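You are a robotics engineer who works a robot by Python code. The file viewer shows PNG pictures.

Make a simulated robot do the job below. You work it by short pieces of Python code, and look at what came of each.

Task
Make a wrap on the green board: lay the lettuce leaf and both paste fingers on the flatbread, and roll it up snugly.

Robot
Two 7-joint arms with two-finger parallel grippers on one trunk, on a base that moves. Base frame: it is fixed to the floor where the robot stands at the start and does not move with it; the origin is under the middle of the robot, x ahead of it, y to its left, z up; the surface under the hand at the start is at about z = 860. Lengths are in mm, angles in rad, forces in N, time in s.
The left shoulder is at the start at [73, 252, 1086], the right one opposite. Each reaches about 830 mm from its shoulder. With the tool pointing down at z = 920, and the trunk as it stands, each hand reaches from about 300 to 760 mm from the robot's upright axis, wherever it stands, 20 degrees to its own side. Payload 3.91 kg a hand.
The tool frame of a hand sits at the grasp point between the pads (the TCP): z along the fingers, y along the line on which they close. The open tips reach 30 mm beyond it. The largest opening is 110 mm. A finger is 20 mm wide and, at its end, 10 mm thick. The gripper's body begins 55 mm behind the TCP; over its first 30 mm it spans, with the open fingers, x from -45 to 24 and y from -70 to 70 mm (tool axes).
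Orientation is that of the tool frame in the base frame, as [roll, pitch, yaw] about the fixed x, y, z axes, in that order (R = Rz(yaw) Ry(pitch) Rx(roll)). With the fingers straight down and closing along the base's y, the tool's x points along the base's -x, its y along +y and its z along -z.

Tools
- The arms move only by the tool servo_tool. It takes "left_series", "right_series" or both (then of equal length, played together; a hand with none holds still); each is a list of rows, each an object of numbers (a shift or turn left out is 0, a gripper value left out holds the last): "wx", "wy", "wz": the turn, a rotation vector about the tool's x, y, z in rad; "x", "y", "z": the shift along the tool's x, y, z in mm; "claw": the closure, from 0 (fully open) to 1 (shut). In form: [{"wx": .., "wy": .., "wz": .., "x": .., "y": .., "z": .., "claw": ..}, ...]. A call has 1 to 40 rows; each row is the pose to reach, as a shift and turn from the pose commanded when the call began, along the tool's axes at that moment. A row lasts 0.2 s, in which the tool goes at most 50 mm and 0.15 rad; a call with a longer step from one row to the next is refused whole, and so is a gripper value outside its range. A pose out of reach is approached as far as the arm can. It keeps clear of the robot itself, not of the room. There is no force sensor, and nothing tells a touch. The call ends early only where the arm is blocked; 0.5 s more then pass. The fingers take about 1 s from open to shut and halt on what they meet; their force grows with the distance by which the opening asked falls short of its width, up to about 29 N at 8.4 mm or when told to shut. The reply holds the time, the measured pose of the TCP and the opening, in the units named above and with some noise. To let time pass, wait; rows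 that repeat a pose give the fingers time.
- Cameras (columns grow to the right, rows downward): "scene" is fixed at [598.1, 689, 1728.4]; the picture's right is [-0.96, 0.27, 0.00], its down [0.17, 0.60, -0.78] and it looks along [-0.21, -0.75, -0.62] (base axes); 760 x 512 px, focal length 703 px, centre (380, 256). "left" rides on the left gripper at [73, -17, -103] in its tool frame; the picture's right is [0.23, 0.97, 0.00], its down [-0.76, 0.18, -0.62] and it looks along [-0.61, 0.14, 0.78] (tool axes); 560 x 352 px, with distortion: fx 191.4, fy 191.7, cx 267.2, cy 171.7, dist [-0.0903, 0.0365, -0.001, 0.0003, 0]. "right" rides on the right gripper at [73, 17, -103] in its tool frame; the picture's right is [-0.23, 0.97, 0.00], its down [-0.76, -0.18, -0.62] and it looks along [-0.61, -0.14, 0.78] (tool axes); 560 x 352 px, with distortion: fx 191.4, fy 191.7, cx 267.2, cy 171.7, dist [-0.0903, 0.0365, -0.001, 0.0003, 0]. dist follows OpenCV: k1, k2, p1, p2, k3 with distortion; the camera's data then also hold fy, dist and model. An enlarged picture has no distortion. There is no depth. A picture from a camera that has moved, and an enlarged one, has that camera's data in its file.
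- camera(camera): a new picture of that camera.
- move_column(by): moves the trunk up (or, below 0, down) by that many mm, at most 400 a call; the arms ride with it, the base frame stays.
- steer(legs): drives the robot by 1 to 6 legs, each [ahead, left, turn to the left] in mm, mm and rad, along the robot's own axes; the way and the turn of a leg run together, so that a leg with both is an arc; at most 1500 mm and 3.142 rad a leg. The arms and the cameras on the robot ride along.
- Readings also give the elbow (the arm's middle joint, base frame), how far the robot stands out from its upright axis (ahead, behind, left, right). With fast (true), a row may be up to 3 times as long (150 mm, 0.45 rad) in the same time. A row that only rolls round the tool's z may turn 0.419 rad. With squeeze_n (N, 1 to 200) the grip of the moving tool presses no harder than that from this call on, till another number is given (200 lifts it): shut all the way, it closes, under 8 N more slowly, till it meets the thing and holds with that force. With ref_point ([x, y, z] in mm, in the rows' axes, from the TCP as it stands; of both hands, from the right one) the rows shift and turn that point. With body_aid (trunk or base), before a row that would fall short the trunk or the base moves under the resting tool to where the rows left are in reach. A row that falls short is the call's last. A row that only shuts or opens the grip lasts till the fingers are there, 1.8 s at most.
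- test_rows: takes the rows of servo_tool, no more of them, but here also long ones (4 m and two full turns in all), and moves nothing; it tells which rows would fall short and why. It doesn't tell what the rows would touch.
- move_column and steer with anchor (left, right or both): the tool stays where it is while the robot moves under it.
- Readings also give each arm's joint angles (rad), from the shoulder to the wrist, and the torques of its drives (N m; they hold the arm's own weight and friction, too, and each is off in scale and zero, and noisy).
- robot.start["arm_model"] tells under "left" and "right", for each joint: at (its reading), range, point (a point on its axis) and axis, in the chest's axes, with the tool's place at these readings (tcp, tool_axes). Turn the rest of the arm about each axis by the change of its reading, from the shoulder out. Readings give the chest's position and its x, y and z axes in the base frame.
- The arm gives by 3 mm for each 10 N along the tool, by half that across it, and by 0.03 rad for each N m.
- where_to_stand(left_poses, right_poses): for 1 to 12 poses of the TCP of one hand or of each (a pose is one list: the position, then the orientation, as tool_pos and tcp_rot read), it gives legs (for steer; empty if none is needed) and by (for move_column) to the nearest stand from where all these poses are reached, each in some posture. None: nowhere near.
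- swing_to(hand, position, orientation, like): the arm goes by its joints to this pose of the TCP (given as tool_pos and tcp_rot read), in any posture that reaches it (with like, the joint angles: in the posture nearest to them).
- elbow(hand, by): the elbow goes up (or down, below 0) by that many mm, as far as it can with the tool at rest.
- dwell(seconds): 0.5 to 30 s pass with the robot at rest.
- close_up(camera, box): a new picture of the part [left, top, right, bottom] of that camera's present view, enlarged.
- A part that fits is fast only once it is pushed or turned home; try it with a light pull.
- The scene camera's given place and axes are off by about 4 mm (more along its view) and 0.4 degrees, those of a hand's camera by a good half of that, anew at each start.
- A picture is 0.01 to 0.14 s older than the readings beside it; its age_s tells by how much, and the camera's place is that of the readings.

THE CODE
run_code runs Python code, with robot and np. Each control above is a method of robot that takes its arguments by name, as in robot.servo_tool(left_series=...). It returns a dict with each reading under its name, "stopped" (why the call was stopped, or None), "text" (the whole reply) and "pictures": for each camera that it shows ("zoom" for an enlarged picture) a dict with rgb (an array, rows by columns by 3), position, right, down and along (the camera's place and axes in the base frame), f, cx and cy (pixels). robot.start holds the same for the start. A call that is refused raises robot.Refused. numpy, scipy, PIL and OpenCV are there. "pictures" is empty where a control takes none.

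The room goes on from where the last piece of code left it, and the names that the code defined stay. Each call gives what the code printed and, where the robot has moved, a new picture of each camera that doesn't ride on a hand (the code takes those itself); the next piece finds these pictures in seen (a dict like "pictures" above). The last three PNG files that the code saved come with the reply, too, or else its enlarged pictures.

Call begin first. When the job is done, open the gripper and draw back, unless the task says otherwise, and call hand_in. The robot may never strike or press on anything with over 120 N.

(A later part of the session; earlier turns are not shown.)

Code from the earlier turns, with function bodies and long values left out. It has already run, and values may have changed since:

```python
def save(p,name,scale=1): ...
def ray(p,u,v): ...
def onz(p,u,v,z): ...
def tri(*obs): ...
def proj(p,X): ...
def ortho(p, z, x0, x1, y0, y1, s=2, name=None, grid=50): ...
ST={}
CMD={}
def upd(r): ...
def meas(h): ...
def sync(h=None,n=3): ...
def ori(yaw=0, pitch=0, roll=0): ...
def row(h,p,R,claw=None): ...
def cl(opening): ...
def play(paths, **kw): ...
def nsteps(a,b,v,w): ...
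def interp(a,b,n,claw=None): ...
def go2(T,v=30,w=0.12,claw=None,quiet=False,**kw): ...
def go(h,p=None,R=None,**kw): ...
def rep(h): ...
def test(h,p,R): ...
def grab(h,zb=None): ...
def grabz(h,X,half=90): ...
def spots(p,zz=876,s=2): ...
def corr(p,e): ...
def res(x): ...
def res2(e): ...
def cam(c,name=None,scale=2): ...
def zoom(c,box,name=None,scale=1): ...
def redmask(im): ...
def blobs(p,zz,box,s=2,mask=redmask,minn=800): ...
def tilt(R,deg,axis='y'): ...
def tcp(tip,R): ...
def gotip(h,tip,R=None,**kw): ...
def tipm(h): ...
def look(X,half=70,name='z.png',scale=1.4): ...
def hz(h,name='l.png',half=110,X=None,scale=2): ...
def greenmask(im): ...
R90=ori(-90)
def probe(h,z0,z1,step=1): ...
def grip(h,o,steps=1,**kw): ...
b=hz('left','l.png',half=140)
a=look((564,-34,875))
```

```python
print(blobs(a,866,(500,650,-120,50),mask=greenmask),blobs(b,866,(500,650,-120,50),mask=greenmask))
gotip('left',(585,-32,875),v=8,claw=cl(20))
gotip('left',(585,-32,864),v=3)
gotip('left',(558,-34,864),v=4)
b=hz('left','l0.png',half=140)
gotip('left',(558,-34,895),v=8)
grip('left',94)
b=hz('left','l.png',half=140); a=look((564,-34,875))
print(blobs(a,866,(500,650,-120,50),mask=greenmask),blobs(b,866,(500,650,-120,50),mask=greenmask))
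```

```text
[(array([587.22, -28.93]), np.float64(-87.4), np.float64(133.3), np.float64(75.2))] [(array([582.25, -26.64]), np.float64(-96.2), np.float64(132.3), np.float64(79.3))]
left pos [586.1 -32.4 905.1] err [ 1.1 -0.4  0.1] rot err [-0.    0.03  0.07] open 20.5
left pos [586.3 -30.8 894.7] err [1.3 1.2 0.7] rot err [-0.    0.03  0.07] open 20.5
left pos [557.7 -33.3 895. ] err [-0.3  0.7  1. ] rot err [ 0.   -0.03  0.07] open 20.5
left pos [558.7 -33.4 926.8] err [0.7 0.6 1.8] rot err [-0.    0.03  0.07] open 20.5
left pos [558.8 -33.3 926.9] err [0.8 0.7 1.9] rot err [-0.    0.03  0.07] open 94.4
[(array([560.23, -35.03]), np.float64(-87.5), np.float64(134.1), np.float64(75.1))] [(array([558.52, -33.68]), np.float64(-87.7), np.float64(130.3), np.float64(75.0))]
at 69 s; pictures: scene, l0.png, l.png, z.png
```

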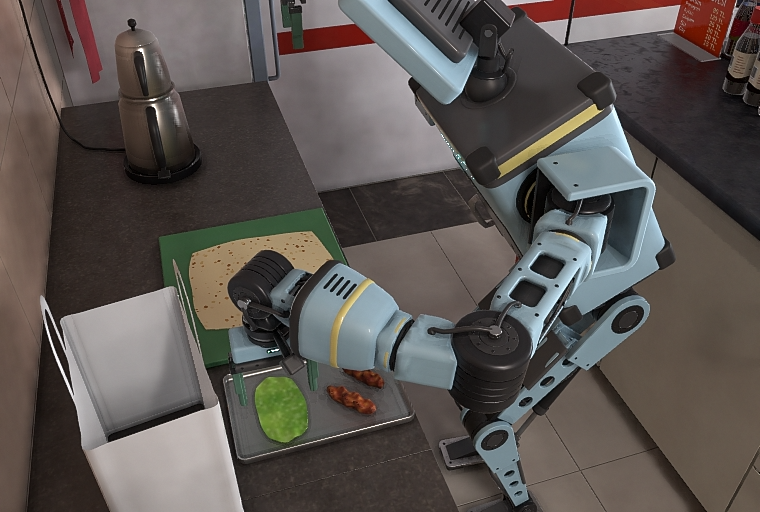

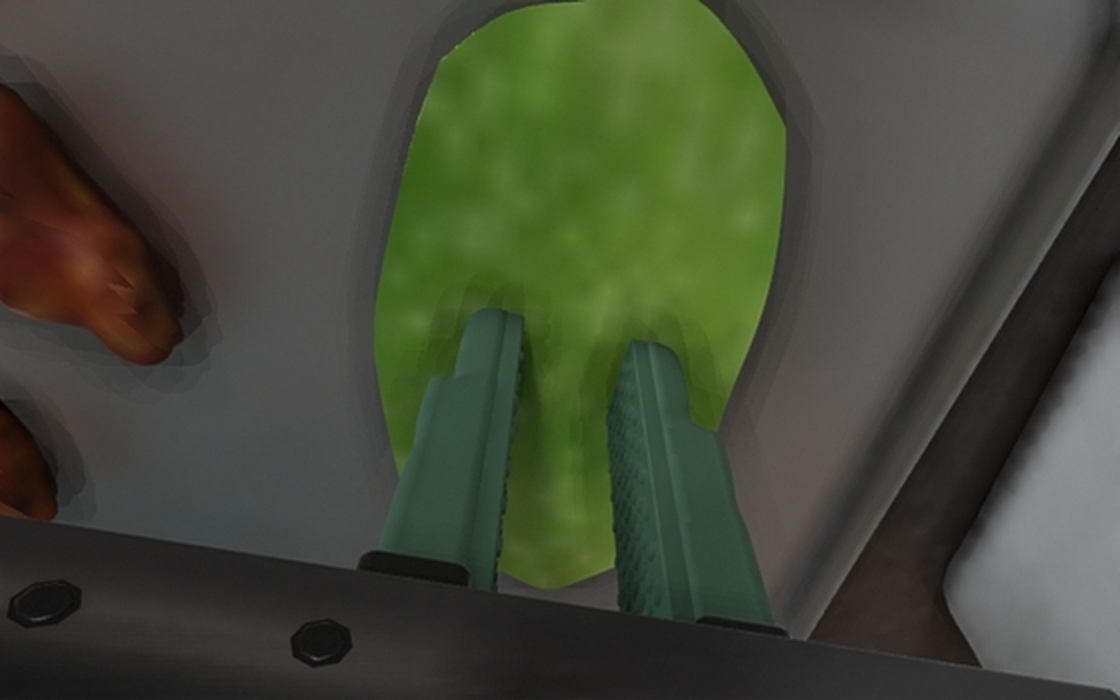

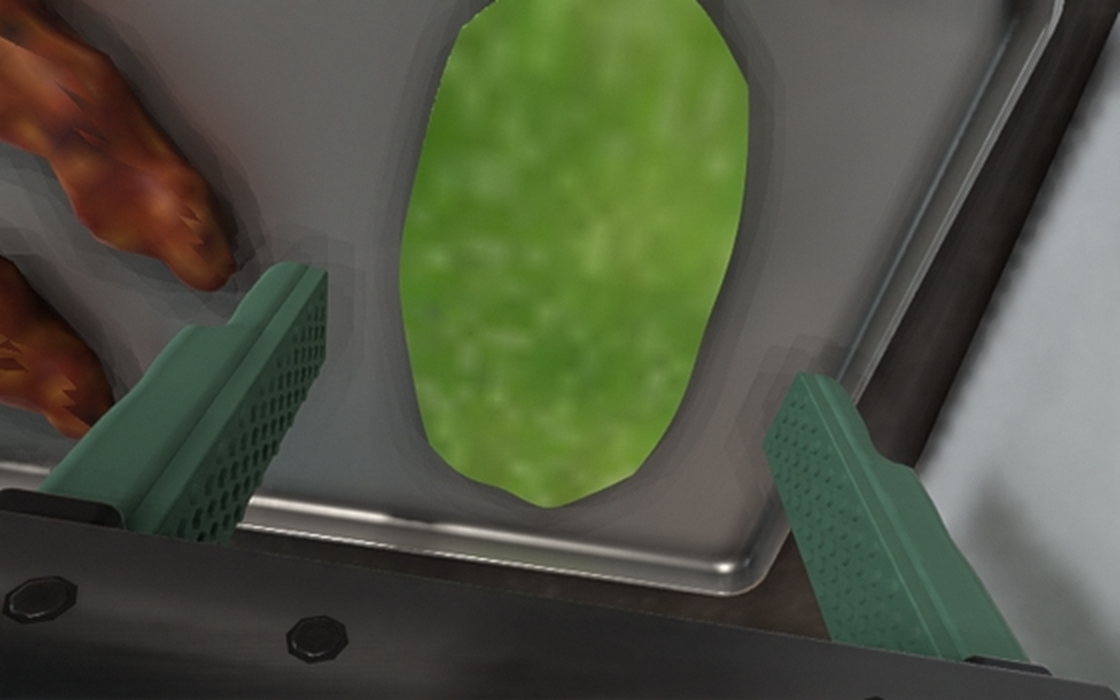

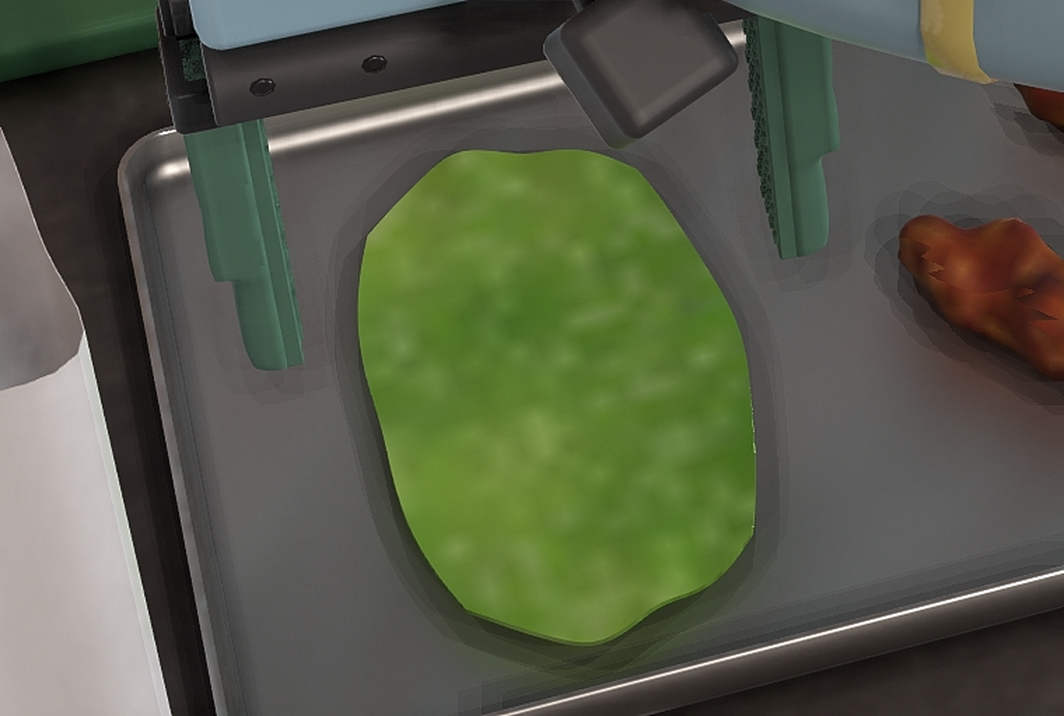

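```python
gotip('left',(559,-35,872),v=8,quiet=True)
gotip('left',(559,-35,862.7),v=3)
grip('left',45,6,squeeze_n=4)
grip('left',16,5)
b=hz('left','l.png',half=140); a=look((564,-34,875))
```

```text
left pos [557.8 -35.9 894.8] err [-1.2 -0.9  2.1] rot err [ 0.   -0.03  0.07] open 94.4
left pos [557.9 -36.3 894.8] err [-1.1 -1.3  2.1] rot err [ 0.   -0.03  0.07] open 43.7
left pos [558.3 -36.3 894.5] err [-0.7 -1.3  1.8] rot err [ 0.   -0.03  0.07] open 16.1
at 82 s; pictures: scene, l.png, z.png
```

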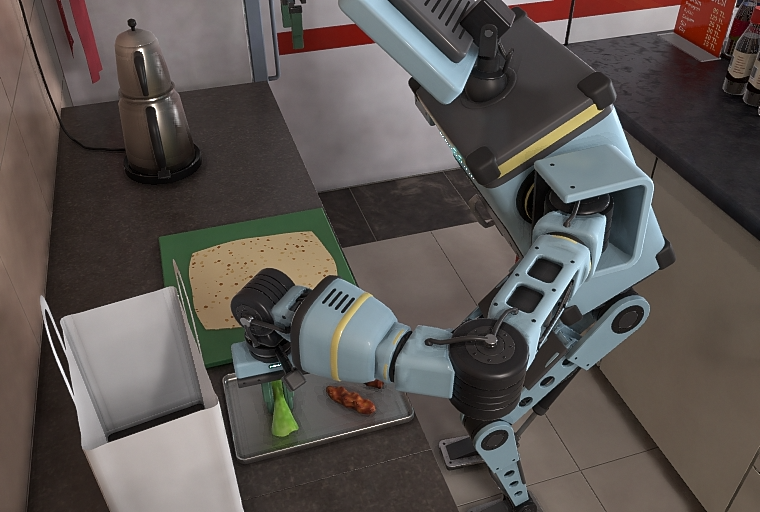

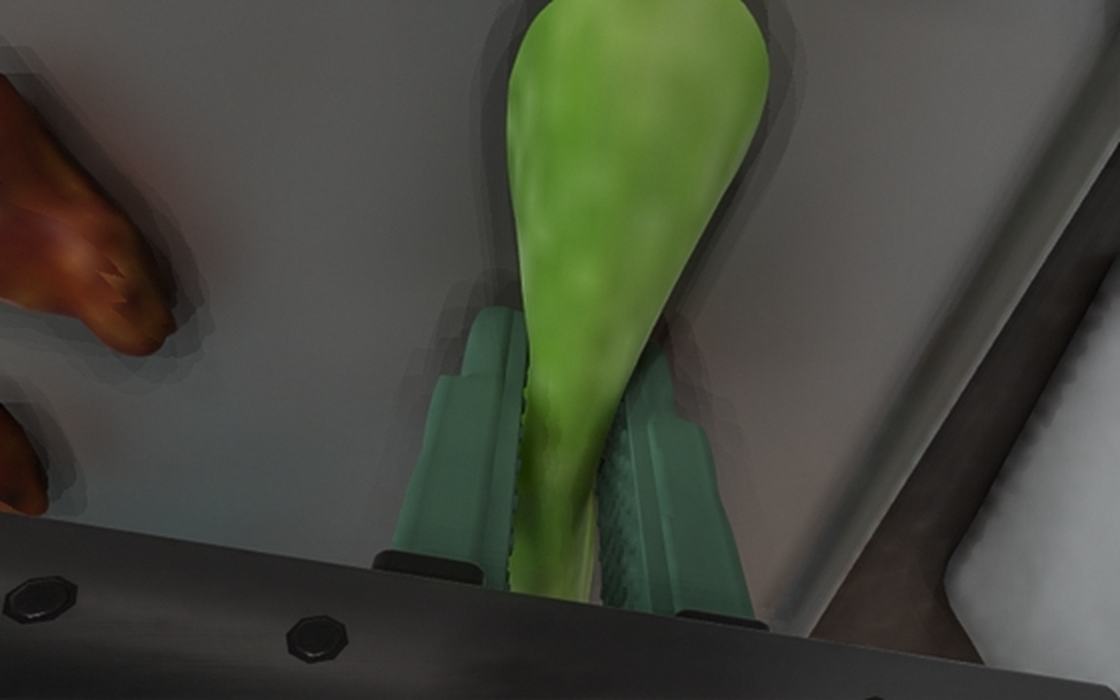

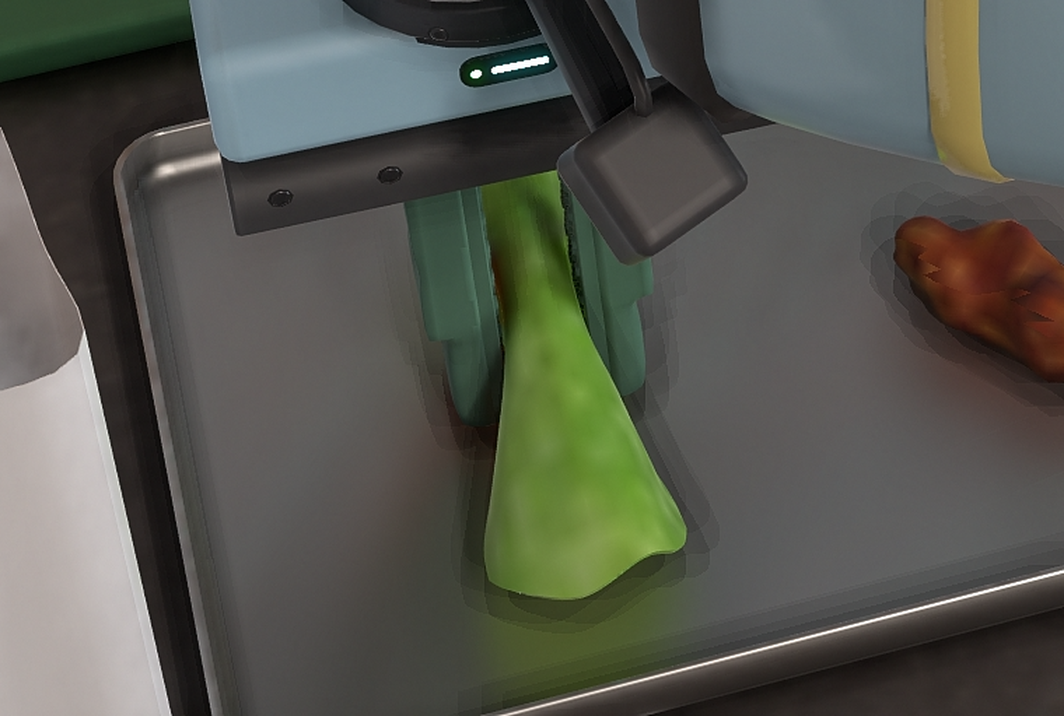

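```python
gotip('left',(559,-35,863.7),v=3,quiet=True)
grip('left',8,2)
gotip('left',(559,-35,880),v=3)
upd(robot.dwell(seconds=1))
b=hz('left','l.png',half=140); a=look((564,-34,875))
```

```text
left pos [558.2 -35.8 894.6] err [-0.8 -0.8  0.9] rot err [ 0.   -0.03  0.07] open 8.5
left pos [558.8 -35.9 911. ] err [-0.2 -0.9  1. ] rot err [ 0.   -0.03  0.07] open 8.5
at 87 s; pictures: scene, l.png, z.png
```

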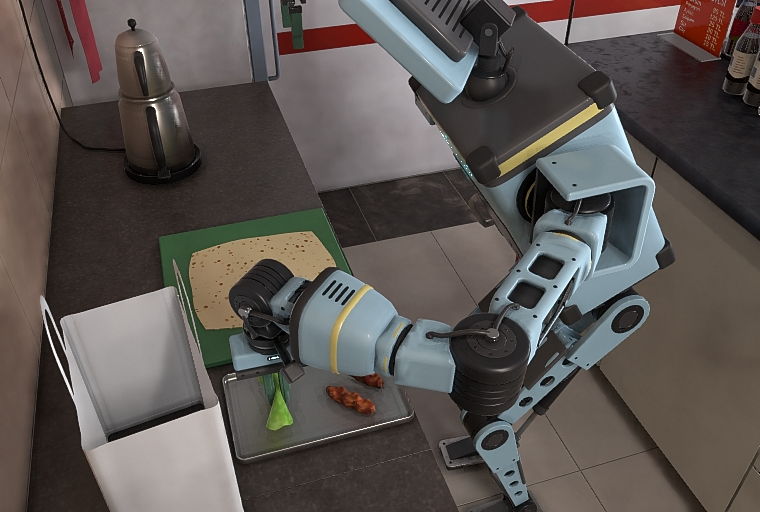

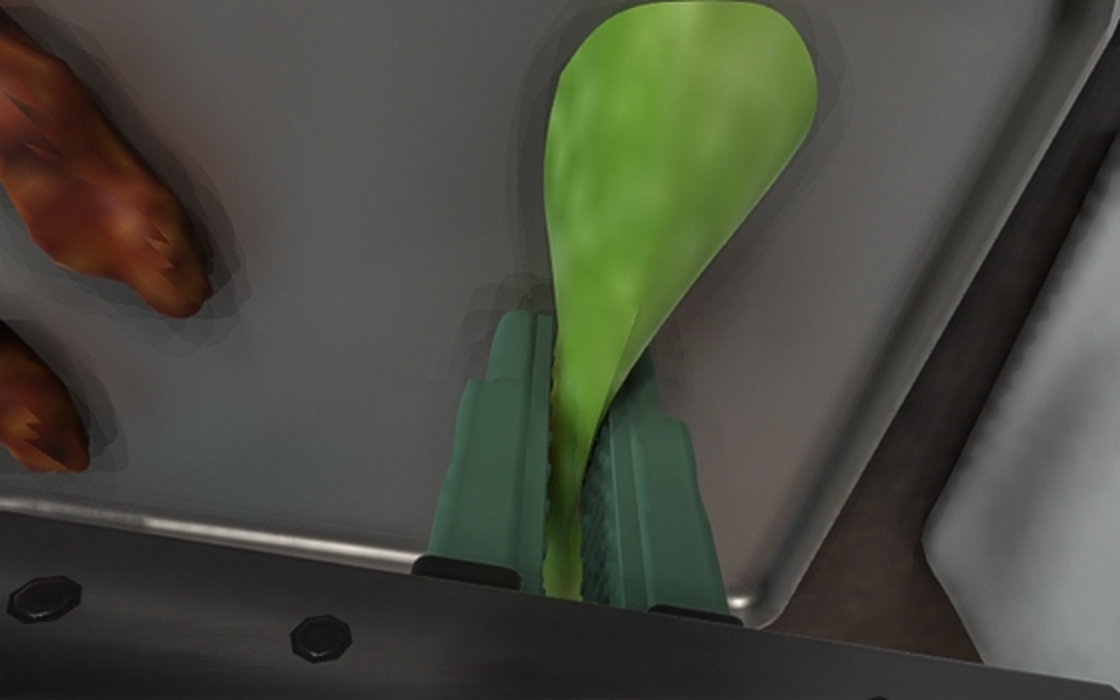

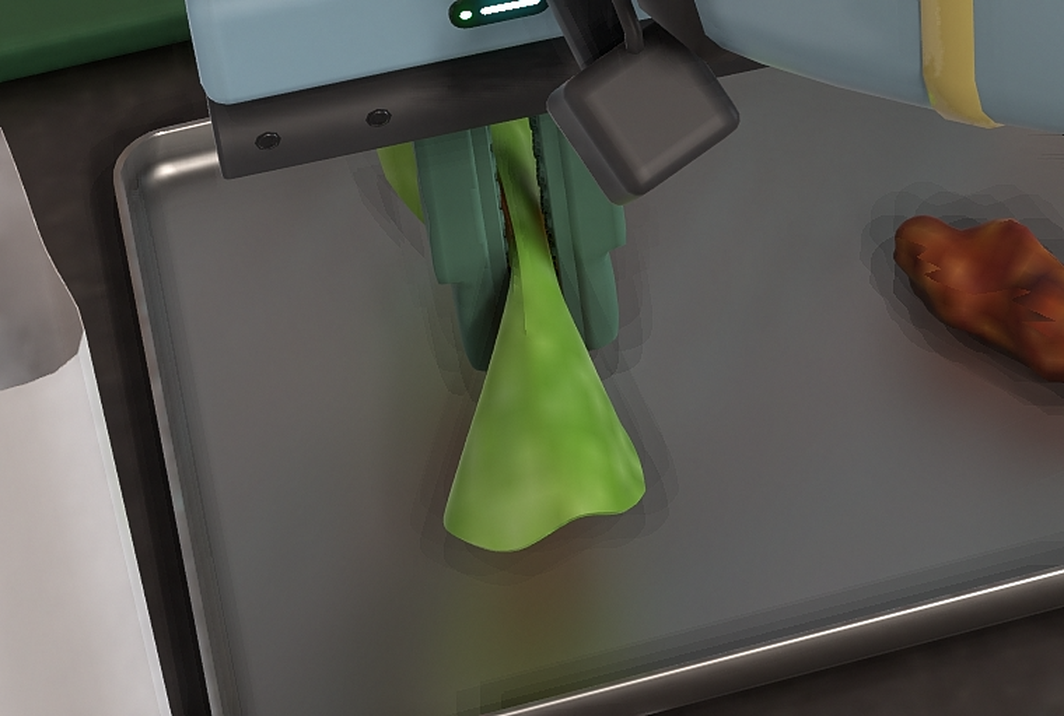

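```python
gotip('left',(559,-35,915),v=8,quiet=True)
gotip('left',(494,-345,915),ori(-88.5),v=18)
b=hz('left','l0.png',half=140)
gotip('left',(494,-345,878),v=5)
grip('left',84,8)
gotip('left',(494,-345,930),v=10)
b=hz('left','l.png',half=180)
gotip('left',(450,-120,960),ori(-50),v=30,claw=cl(44))
a=look((520,-345,875),110)
print(blobs(a,879,(400,650,-450,-230),mask=greenmask),blobs(b,879,(400,650,-450,-230),mask=greenmask))
```

```text
left pos [ 494.9 -345.2  945.7] err [ 0.9 -0.2  0.7] rot err [ 0.34  0.04 -0.29] open 8.5
left pos [ 495.1 -344.8  909.5] err [1.1 0.2 1.5] rot err [0.17 0.04 0.23] open 8.5
left pos [ 495.  -344.8  909.4] err [1.  0.2 1.4] rot err [0.17 0.04 0.23] open 84.5
left pos [ 494.8 -345.2  961.9] err [ 0.8 -0.2  1.9] rot err [0.06 0.04 0.23] open 84.5
left pos [ 447.9 -120.3  988.9] err [-2.1 -0.3 -1.1] rot err [-0.18  0.04 -0.17] open 56.5
[(array([ 502.81, -341.58]), np.float64(-91.7), np.float64(133.4), np.float64(68.0))] [(array([ 494.96, -341.47]), np.float64(-88.3), np.float64(130.6), np.float64(72.1))]
at 107 s; pictures: scene, l0.png, l.png, z.png
```

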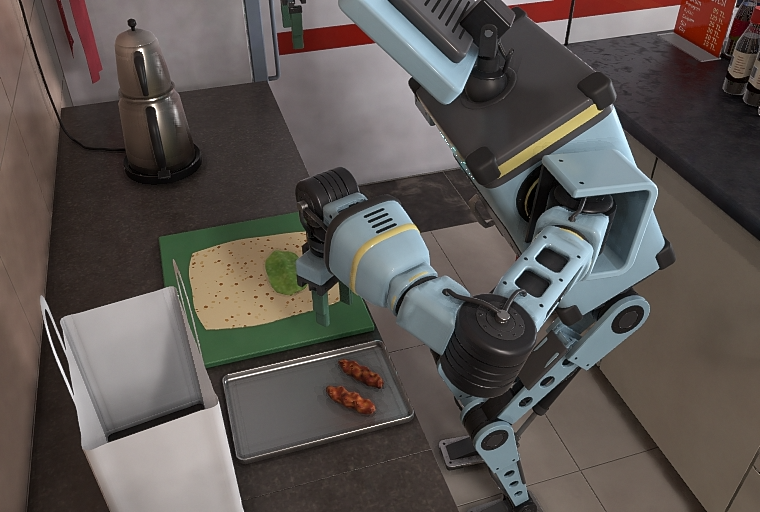

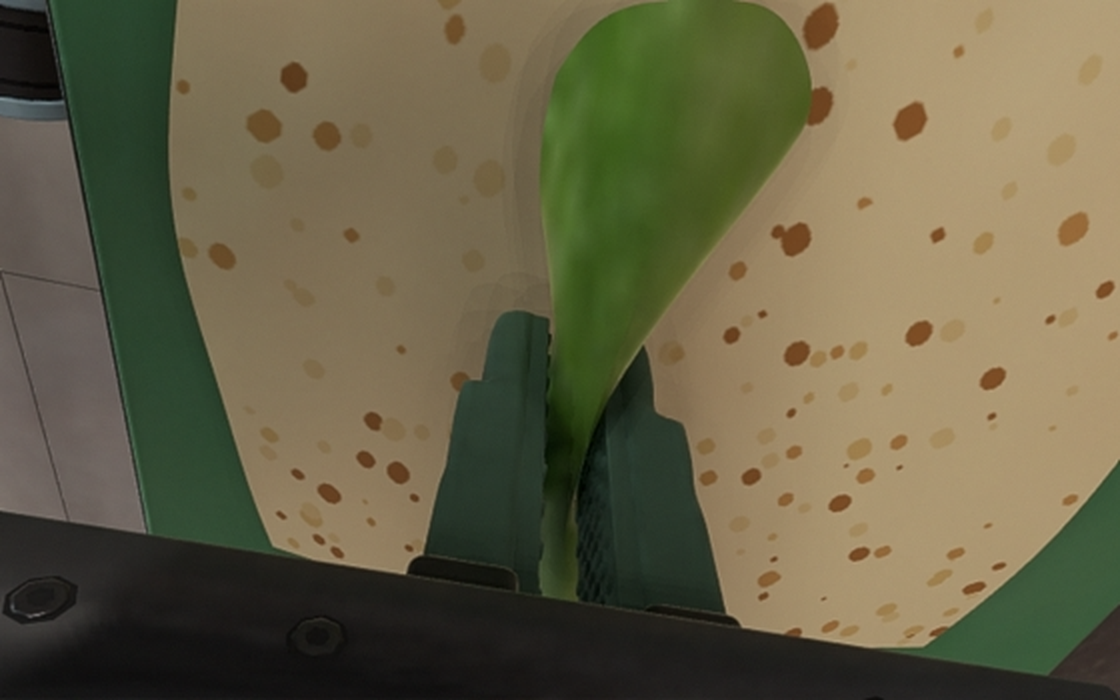

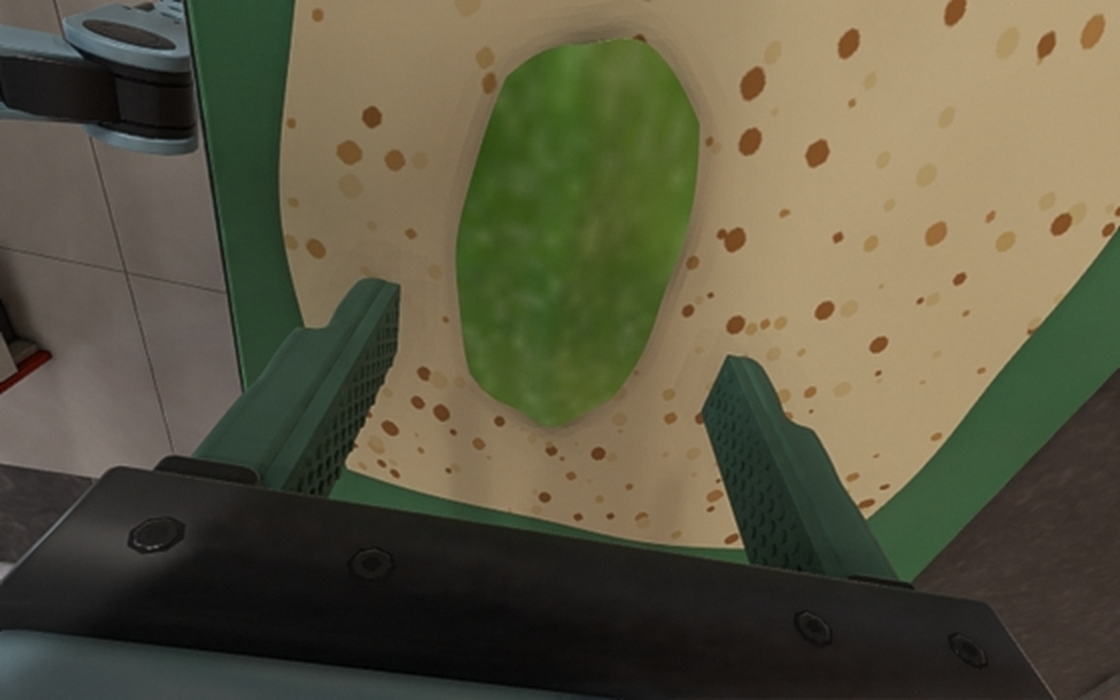

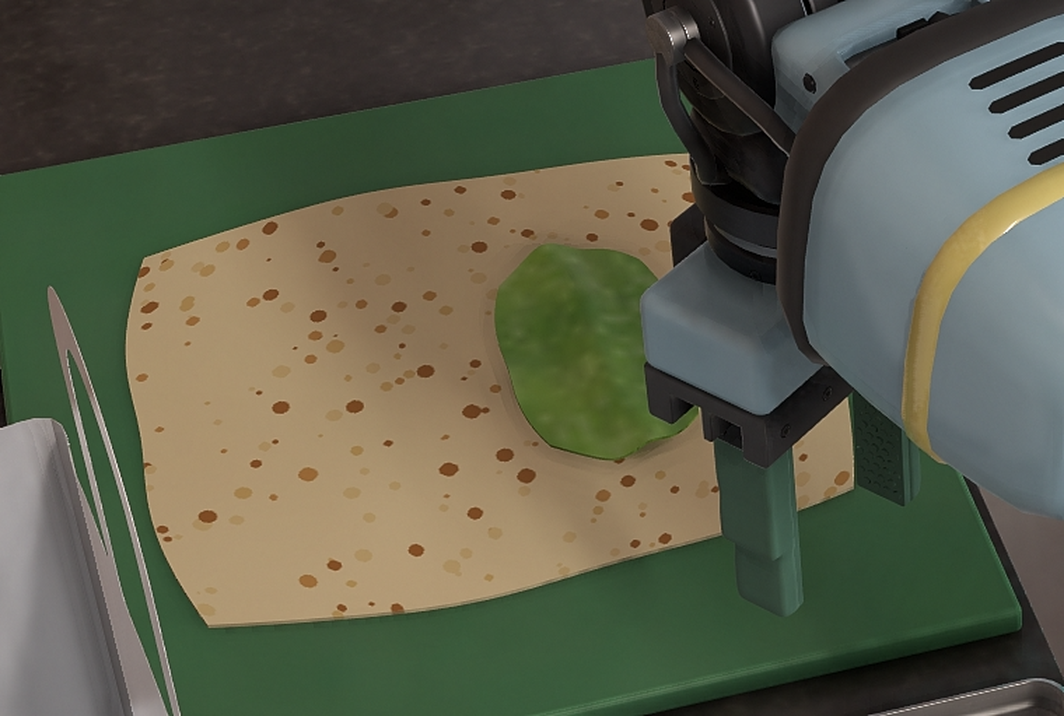

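```python
gotip('left',(424,-64,915),ori(-50),v=25,claw=cl(44))
upd(robot.dwell(seconds=0.5))
b=hz('left','l.png',half=200)
print(blobs(b,876,(360,520,-130,50)))
ortho(b,876,360,520,-130,50,4,'o.png',grid=20);
```

```text
left pos [424.3 -63.3 944.8] err [ 0.3  0.7 -0.2] rot err [ 0.02 -0.03 -0.05] open 44.7
[(array([451.57, -11.84]), np.float64(-43.5), np.float64(89.5), np.float64(29.1)), (array([422.03, -60.85]), np.float64(-51.0), np.float64(88.4), np.float64(26.7))]
at 108 s; pictures: scene, l.png, o.png
```

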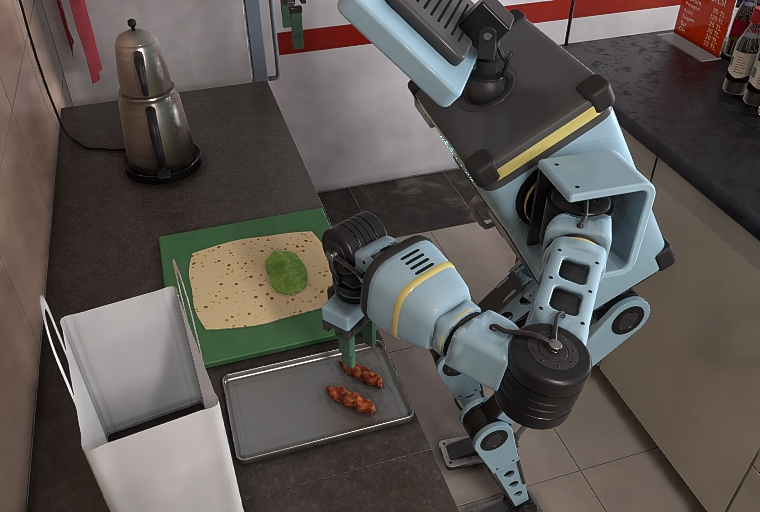

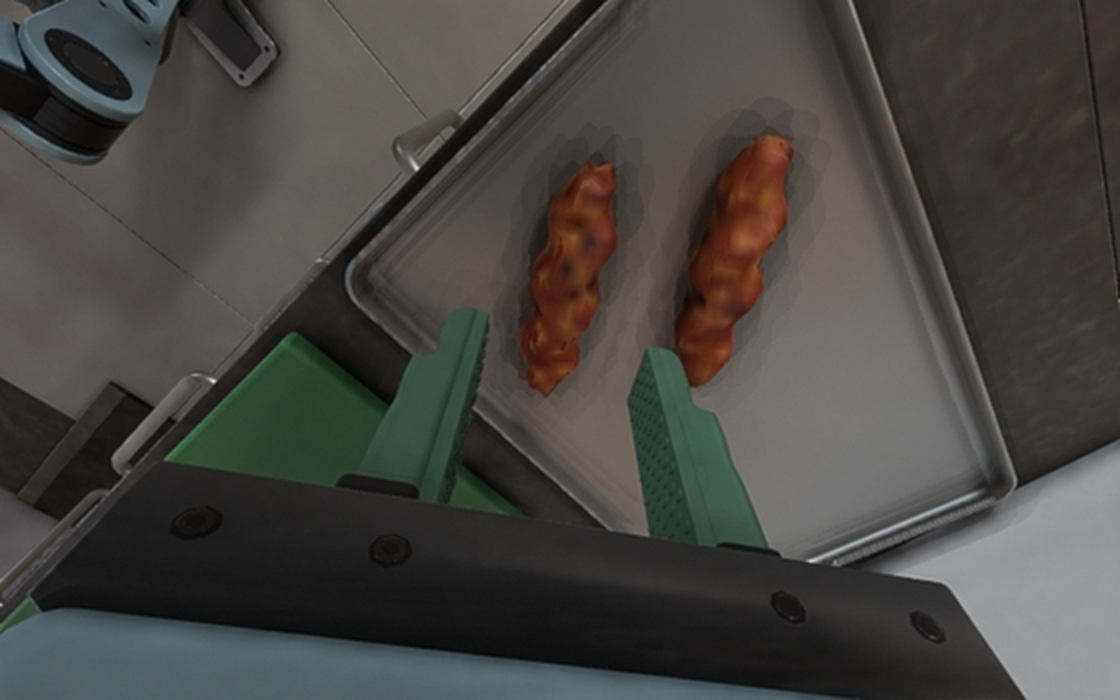

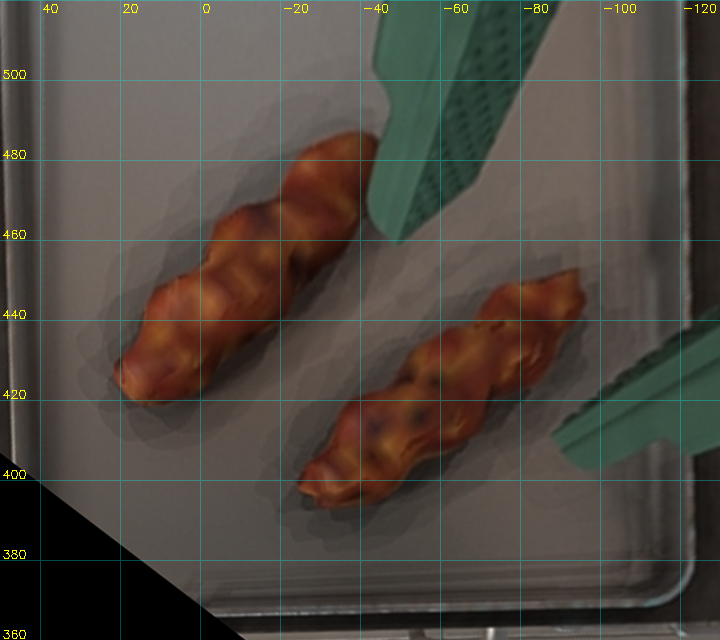

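```python
gotip('left',(422,-61,885),ori(-51),v=12,quiet=True)
gotip('left',(422,-61,867.5),v=6)
go('left',claw=1.0,squeeze_n=3); upd(robot.dwell(seconds=0.5))
gotip('left',(422,-61,925),v=10)
b=hz('left','l0.png')
if ST['left_opening']>15:
    gotip('left',(488,-391,925),ori(-88.5),v=22)
    gotip('left',(488,-391,895),v=10)
    b=hz('left','l.png',half=180)
    print(blobs(b,904,(430,550,-450,-330)))
```

```text
left pos [421.8 -61.  898.7] err [-0.2  0.   1.2] rot err [ 0.07  0.01 -0.08] open 44.7
left pos [421.8 -60.9 898.6] err [-0.2  0.1  1.1] rot err [ 0.07  0.01 -0.08] open 26.1
left pos [422.3 -61.3 954. ] err [ 0.3 -0.3 -1. ] rot err [-0.11 -0.05 -0.03] open 15.6
left pos [ 487.4 -392.6  956.1] err [-0.6 -1.6  1.1] rot err [0.23 0.15 0.  ] open 0.0
left pos [ 486.2 -391.5  924.6] err [-1.8 -0.5 -0.4] rot err [0.11 0.09 0.12] open 0.0
[]
at 120 s; pictures: scene, l0.png, l.png
```

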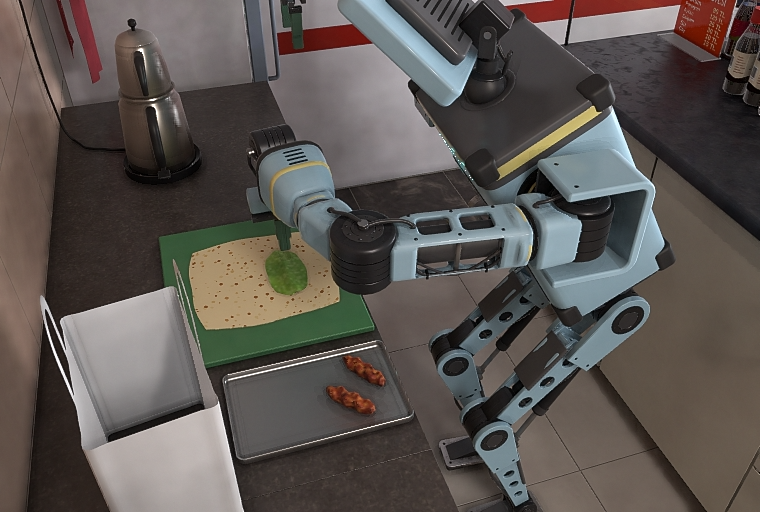

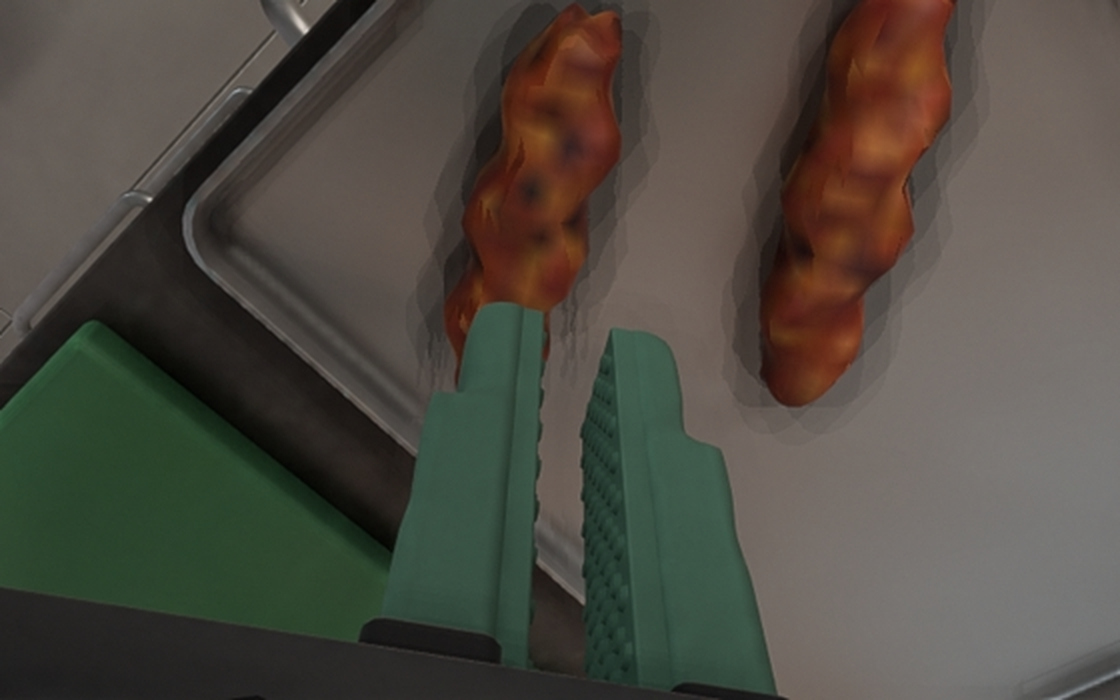

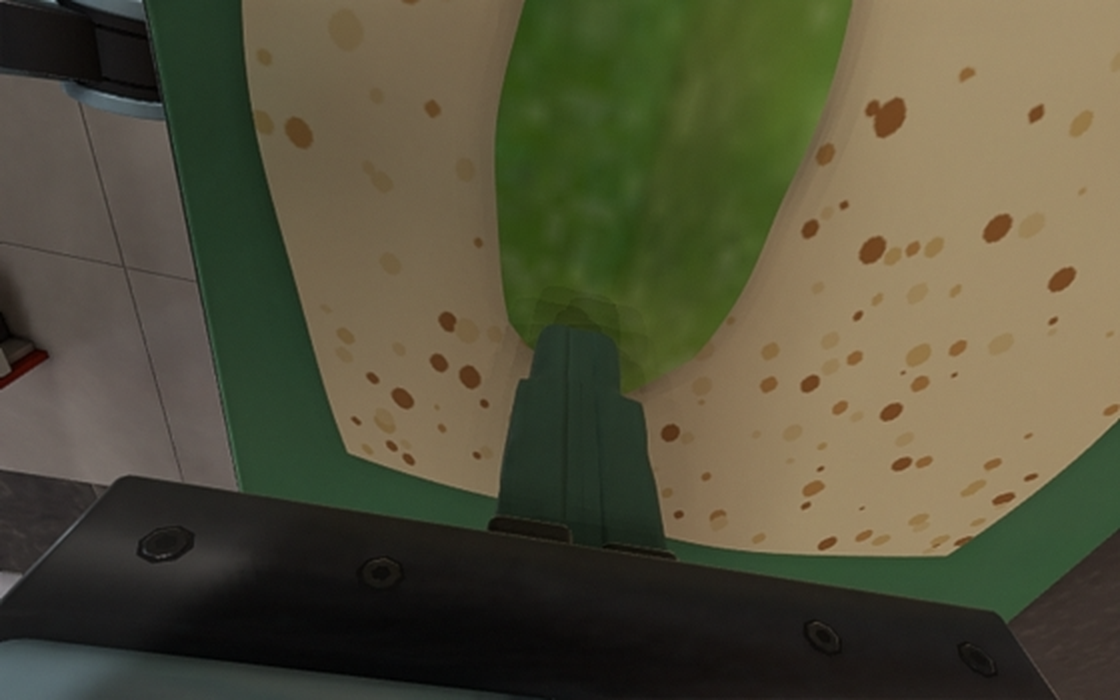

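```python
gotip('left',(488,-391,935),v=20,quiet=True)
gotip('left',(420,-68,925),ori(-50),v=30,claw=cl(46),squeeze_n=30)
gotip('left',(420,-68,905),v=15)
b=hz('left','l0.png',half=200)
bl=blobs(b,876,(360,520,-130,50)); print(bl)
```

```text
left pos [419.5 -67.5 957.4] err [-0.5  0.5  2.4] rot err [-0.28 -0.2   0.18] open 46.0
left pos [421.3 -69.2 937.7] err [ 1.3 -1.2  2.7] rot err [-0.2  -0.12  0.12] open 46.0
[(array([452.78, -13.4 ]), np.float64(-44.1), np.float64(89.1), np.float64(29.9)), (array([416.25, -66.44]), np.float64(-55.2), np.float64(88.3), np.float64(26.6))]
at 124 s; pictures: scene, l0.png
```

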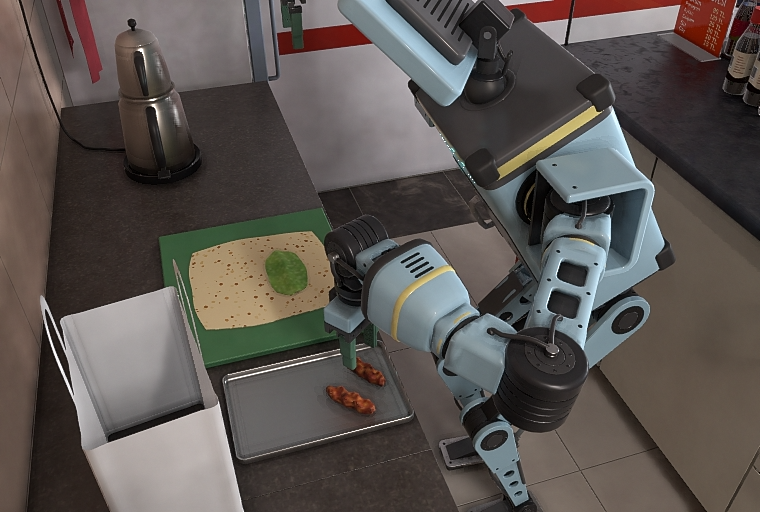

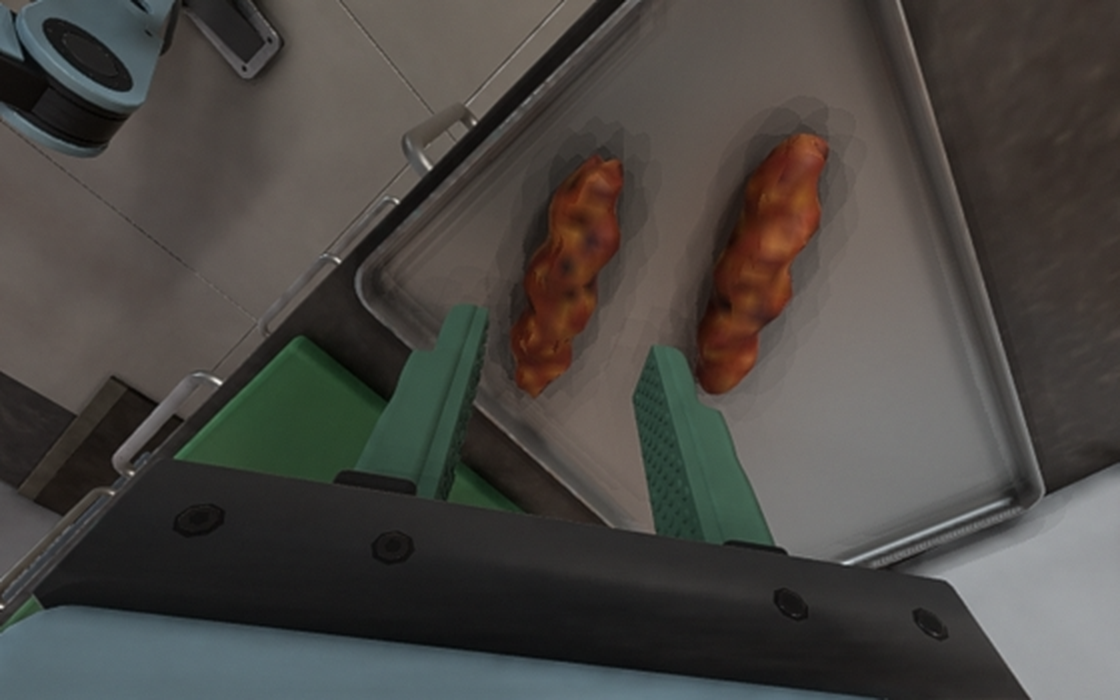

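```python
def settle_tip(h,tip,R=None,v=5,it=2,tol=0.7,**kw):
    tip=np.array(tip,float); c=tip.copy()
    gotip(h,c,R,v=v,quiet=True,**kw)
    for i in range(it):
        e=tipm(h)-tip
        if np.abs(e).max()<tol: break
        c-=np.clip(e,-2,2)*0.8; gotip(h,c,v=v,quiet=True)
    print(h,'tip',tipm(h),'cmd',c)
gotip('left',(416,-66,885),ori(-54),v=10,quiet=True)
gotip('left',(416,-66,864.5),v=5)
go('left',claw=1.0,squeeze_n=5)
for i in range(3): upd(robot.dwell(seconds=0.5)); print(ST['left_opening'])
b=hz('left','l0.png')
gotip('left',(416,-66,885),v=4)
for i in range(3): upd(robot.dwell(seconds=0.7)); print(ST['left_opening'])
b=hz('left','l.png')
```

```text
left pos [417.1 -64.2 894.7] err [1.1 1.8 0.2] rot err [-0.21 -0.11 -0.01] open 46.0
left pos [417.  -64.5 894.7] err [1.  1.5 0.2] rot err [-0.21 -0.11 -0.01] open 26.1
26.1
26.1
26.1
left pos [416.8 -65.9 915.6] err [0.8 0.1 0.6] rot err [-0.21 -0.11 -0.01] open 26.1
26.1
26.1
26.1
at 133 s; pictures: scene, l0.png, l.png
```

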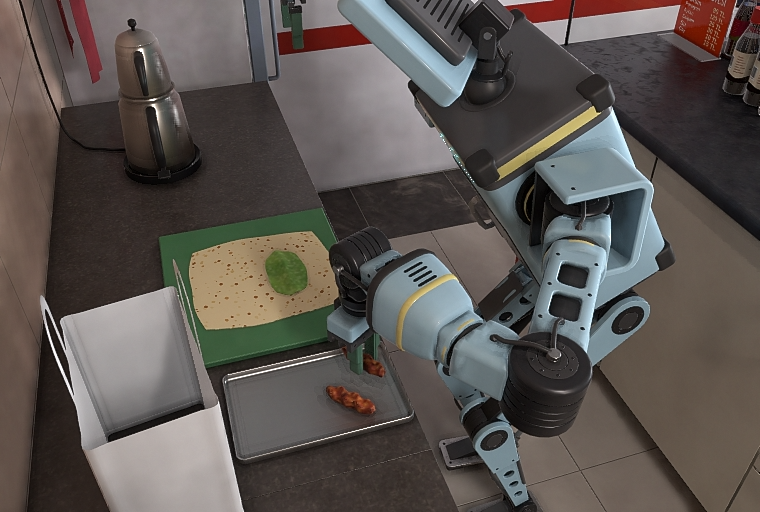

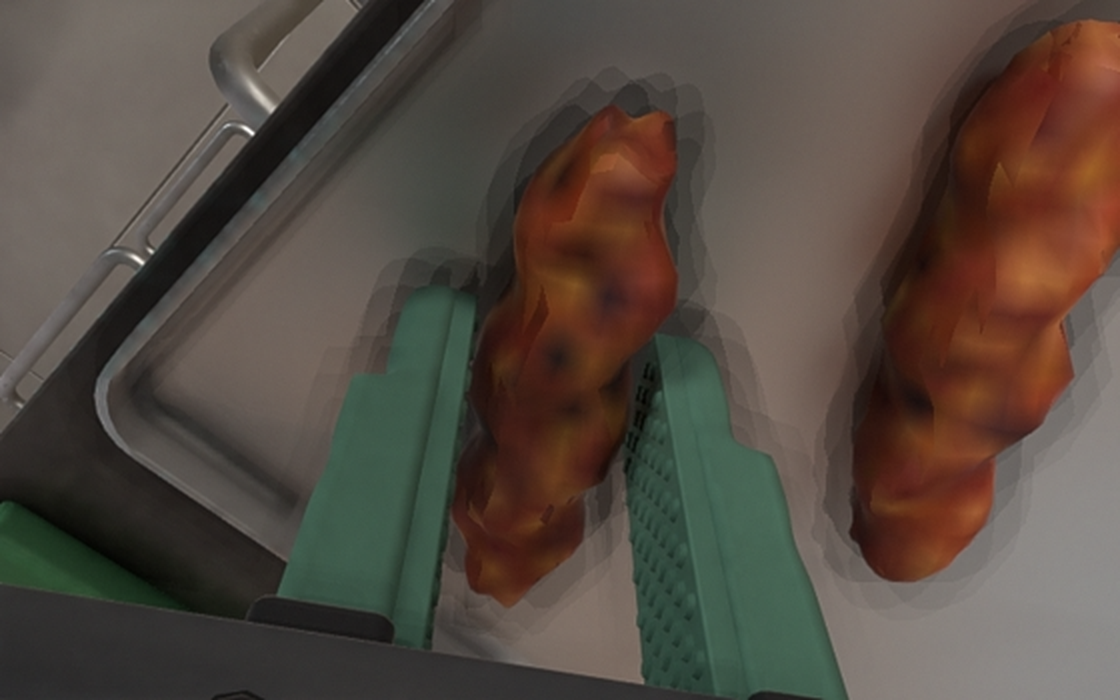

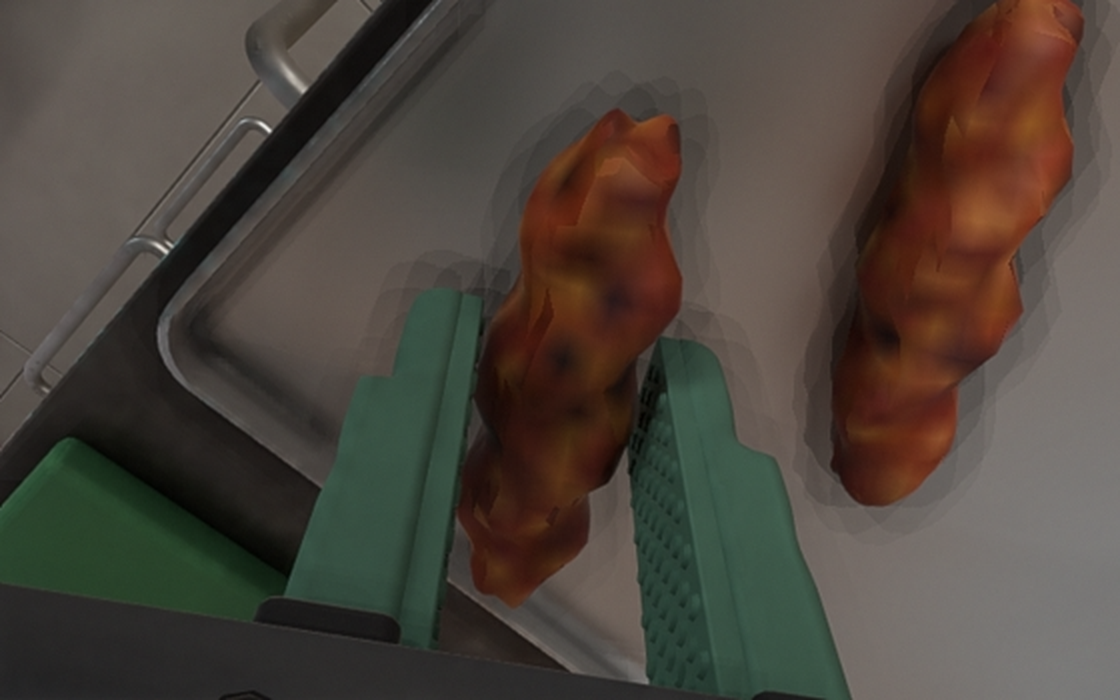

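```python
gotip('left',(420,-75,910),v=5)
gotip('left',(489,-391,910),ori(-88),v=15)
gotip('left',(489,-391,890),v=6)
b=hz('left','l0.png',half=180)
print(blobs(b,902,(430,550,-450,-330)))
if ST['left_opening']>20:
    gotip('left',(489,-391,879.5),v=3)
    grip('left',46,4)
    gotip('left',(489,-391,925),v=8)
    b=hz('left','l.png',half=180)
    print(blobs(b,890,(430,550,-450,-330)))
```

```text
left pos [420.3 -74.8 940.4] err [0.3 0.2 0.4] rot err [-0.21 -0.11 -0.01] open 26.1
left pos [ 488.8 -390.9  941.7] err [-0.2  0.1  1.7] rot err [-0.05 -0.27  0.02] open 26.1
left pos [ 489.8 -391.   920.1] err [0.8 0.  0.1] rot err [-0.05 -0.27  0.02] open 26.1
[(array([ 488.87, -370.08]), np.float64(-88.5), np.float64(44.4), np.float64(25.3)), (array([ 489.58, -415.41]), np.float64(-88.1), np.float64(40.9), np.float64(22.9))]
left pos [ 488.8 -390.9  911.4] err [-0.2  0.1  1.9] rot err [-0.05 -0.27  0.02] open 26.1
left pos [ 488.5 -390.8  911.4] err [-0.5  0.2  1.9] rot err [ 0.11  0.04 -0.04] open 46.3
left pos [ 488.3 -391.8  955.8] err [-0.7 -0.8  0.8] rot err [ 0.12 -0.03 -0.04] open 46.3
[(array([ 488.73, -390.44]), np.float64(-89.2), np.float64(86.0), np.float64(25.1))]
at 145 s; pictures: scene, l0.png, l.png
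```

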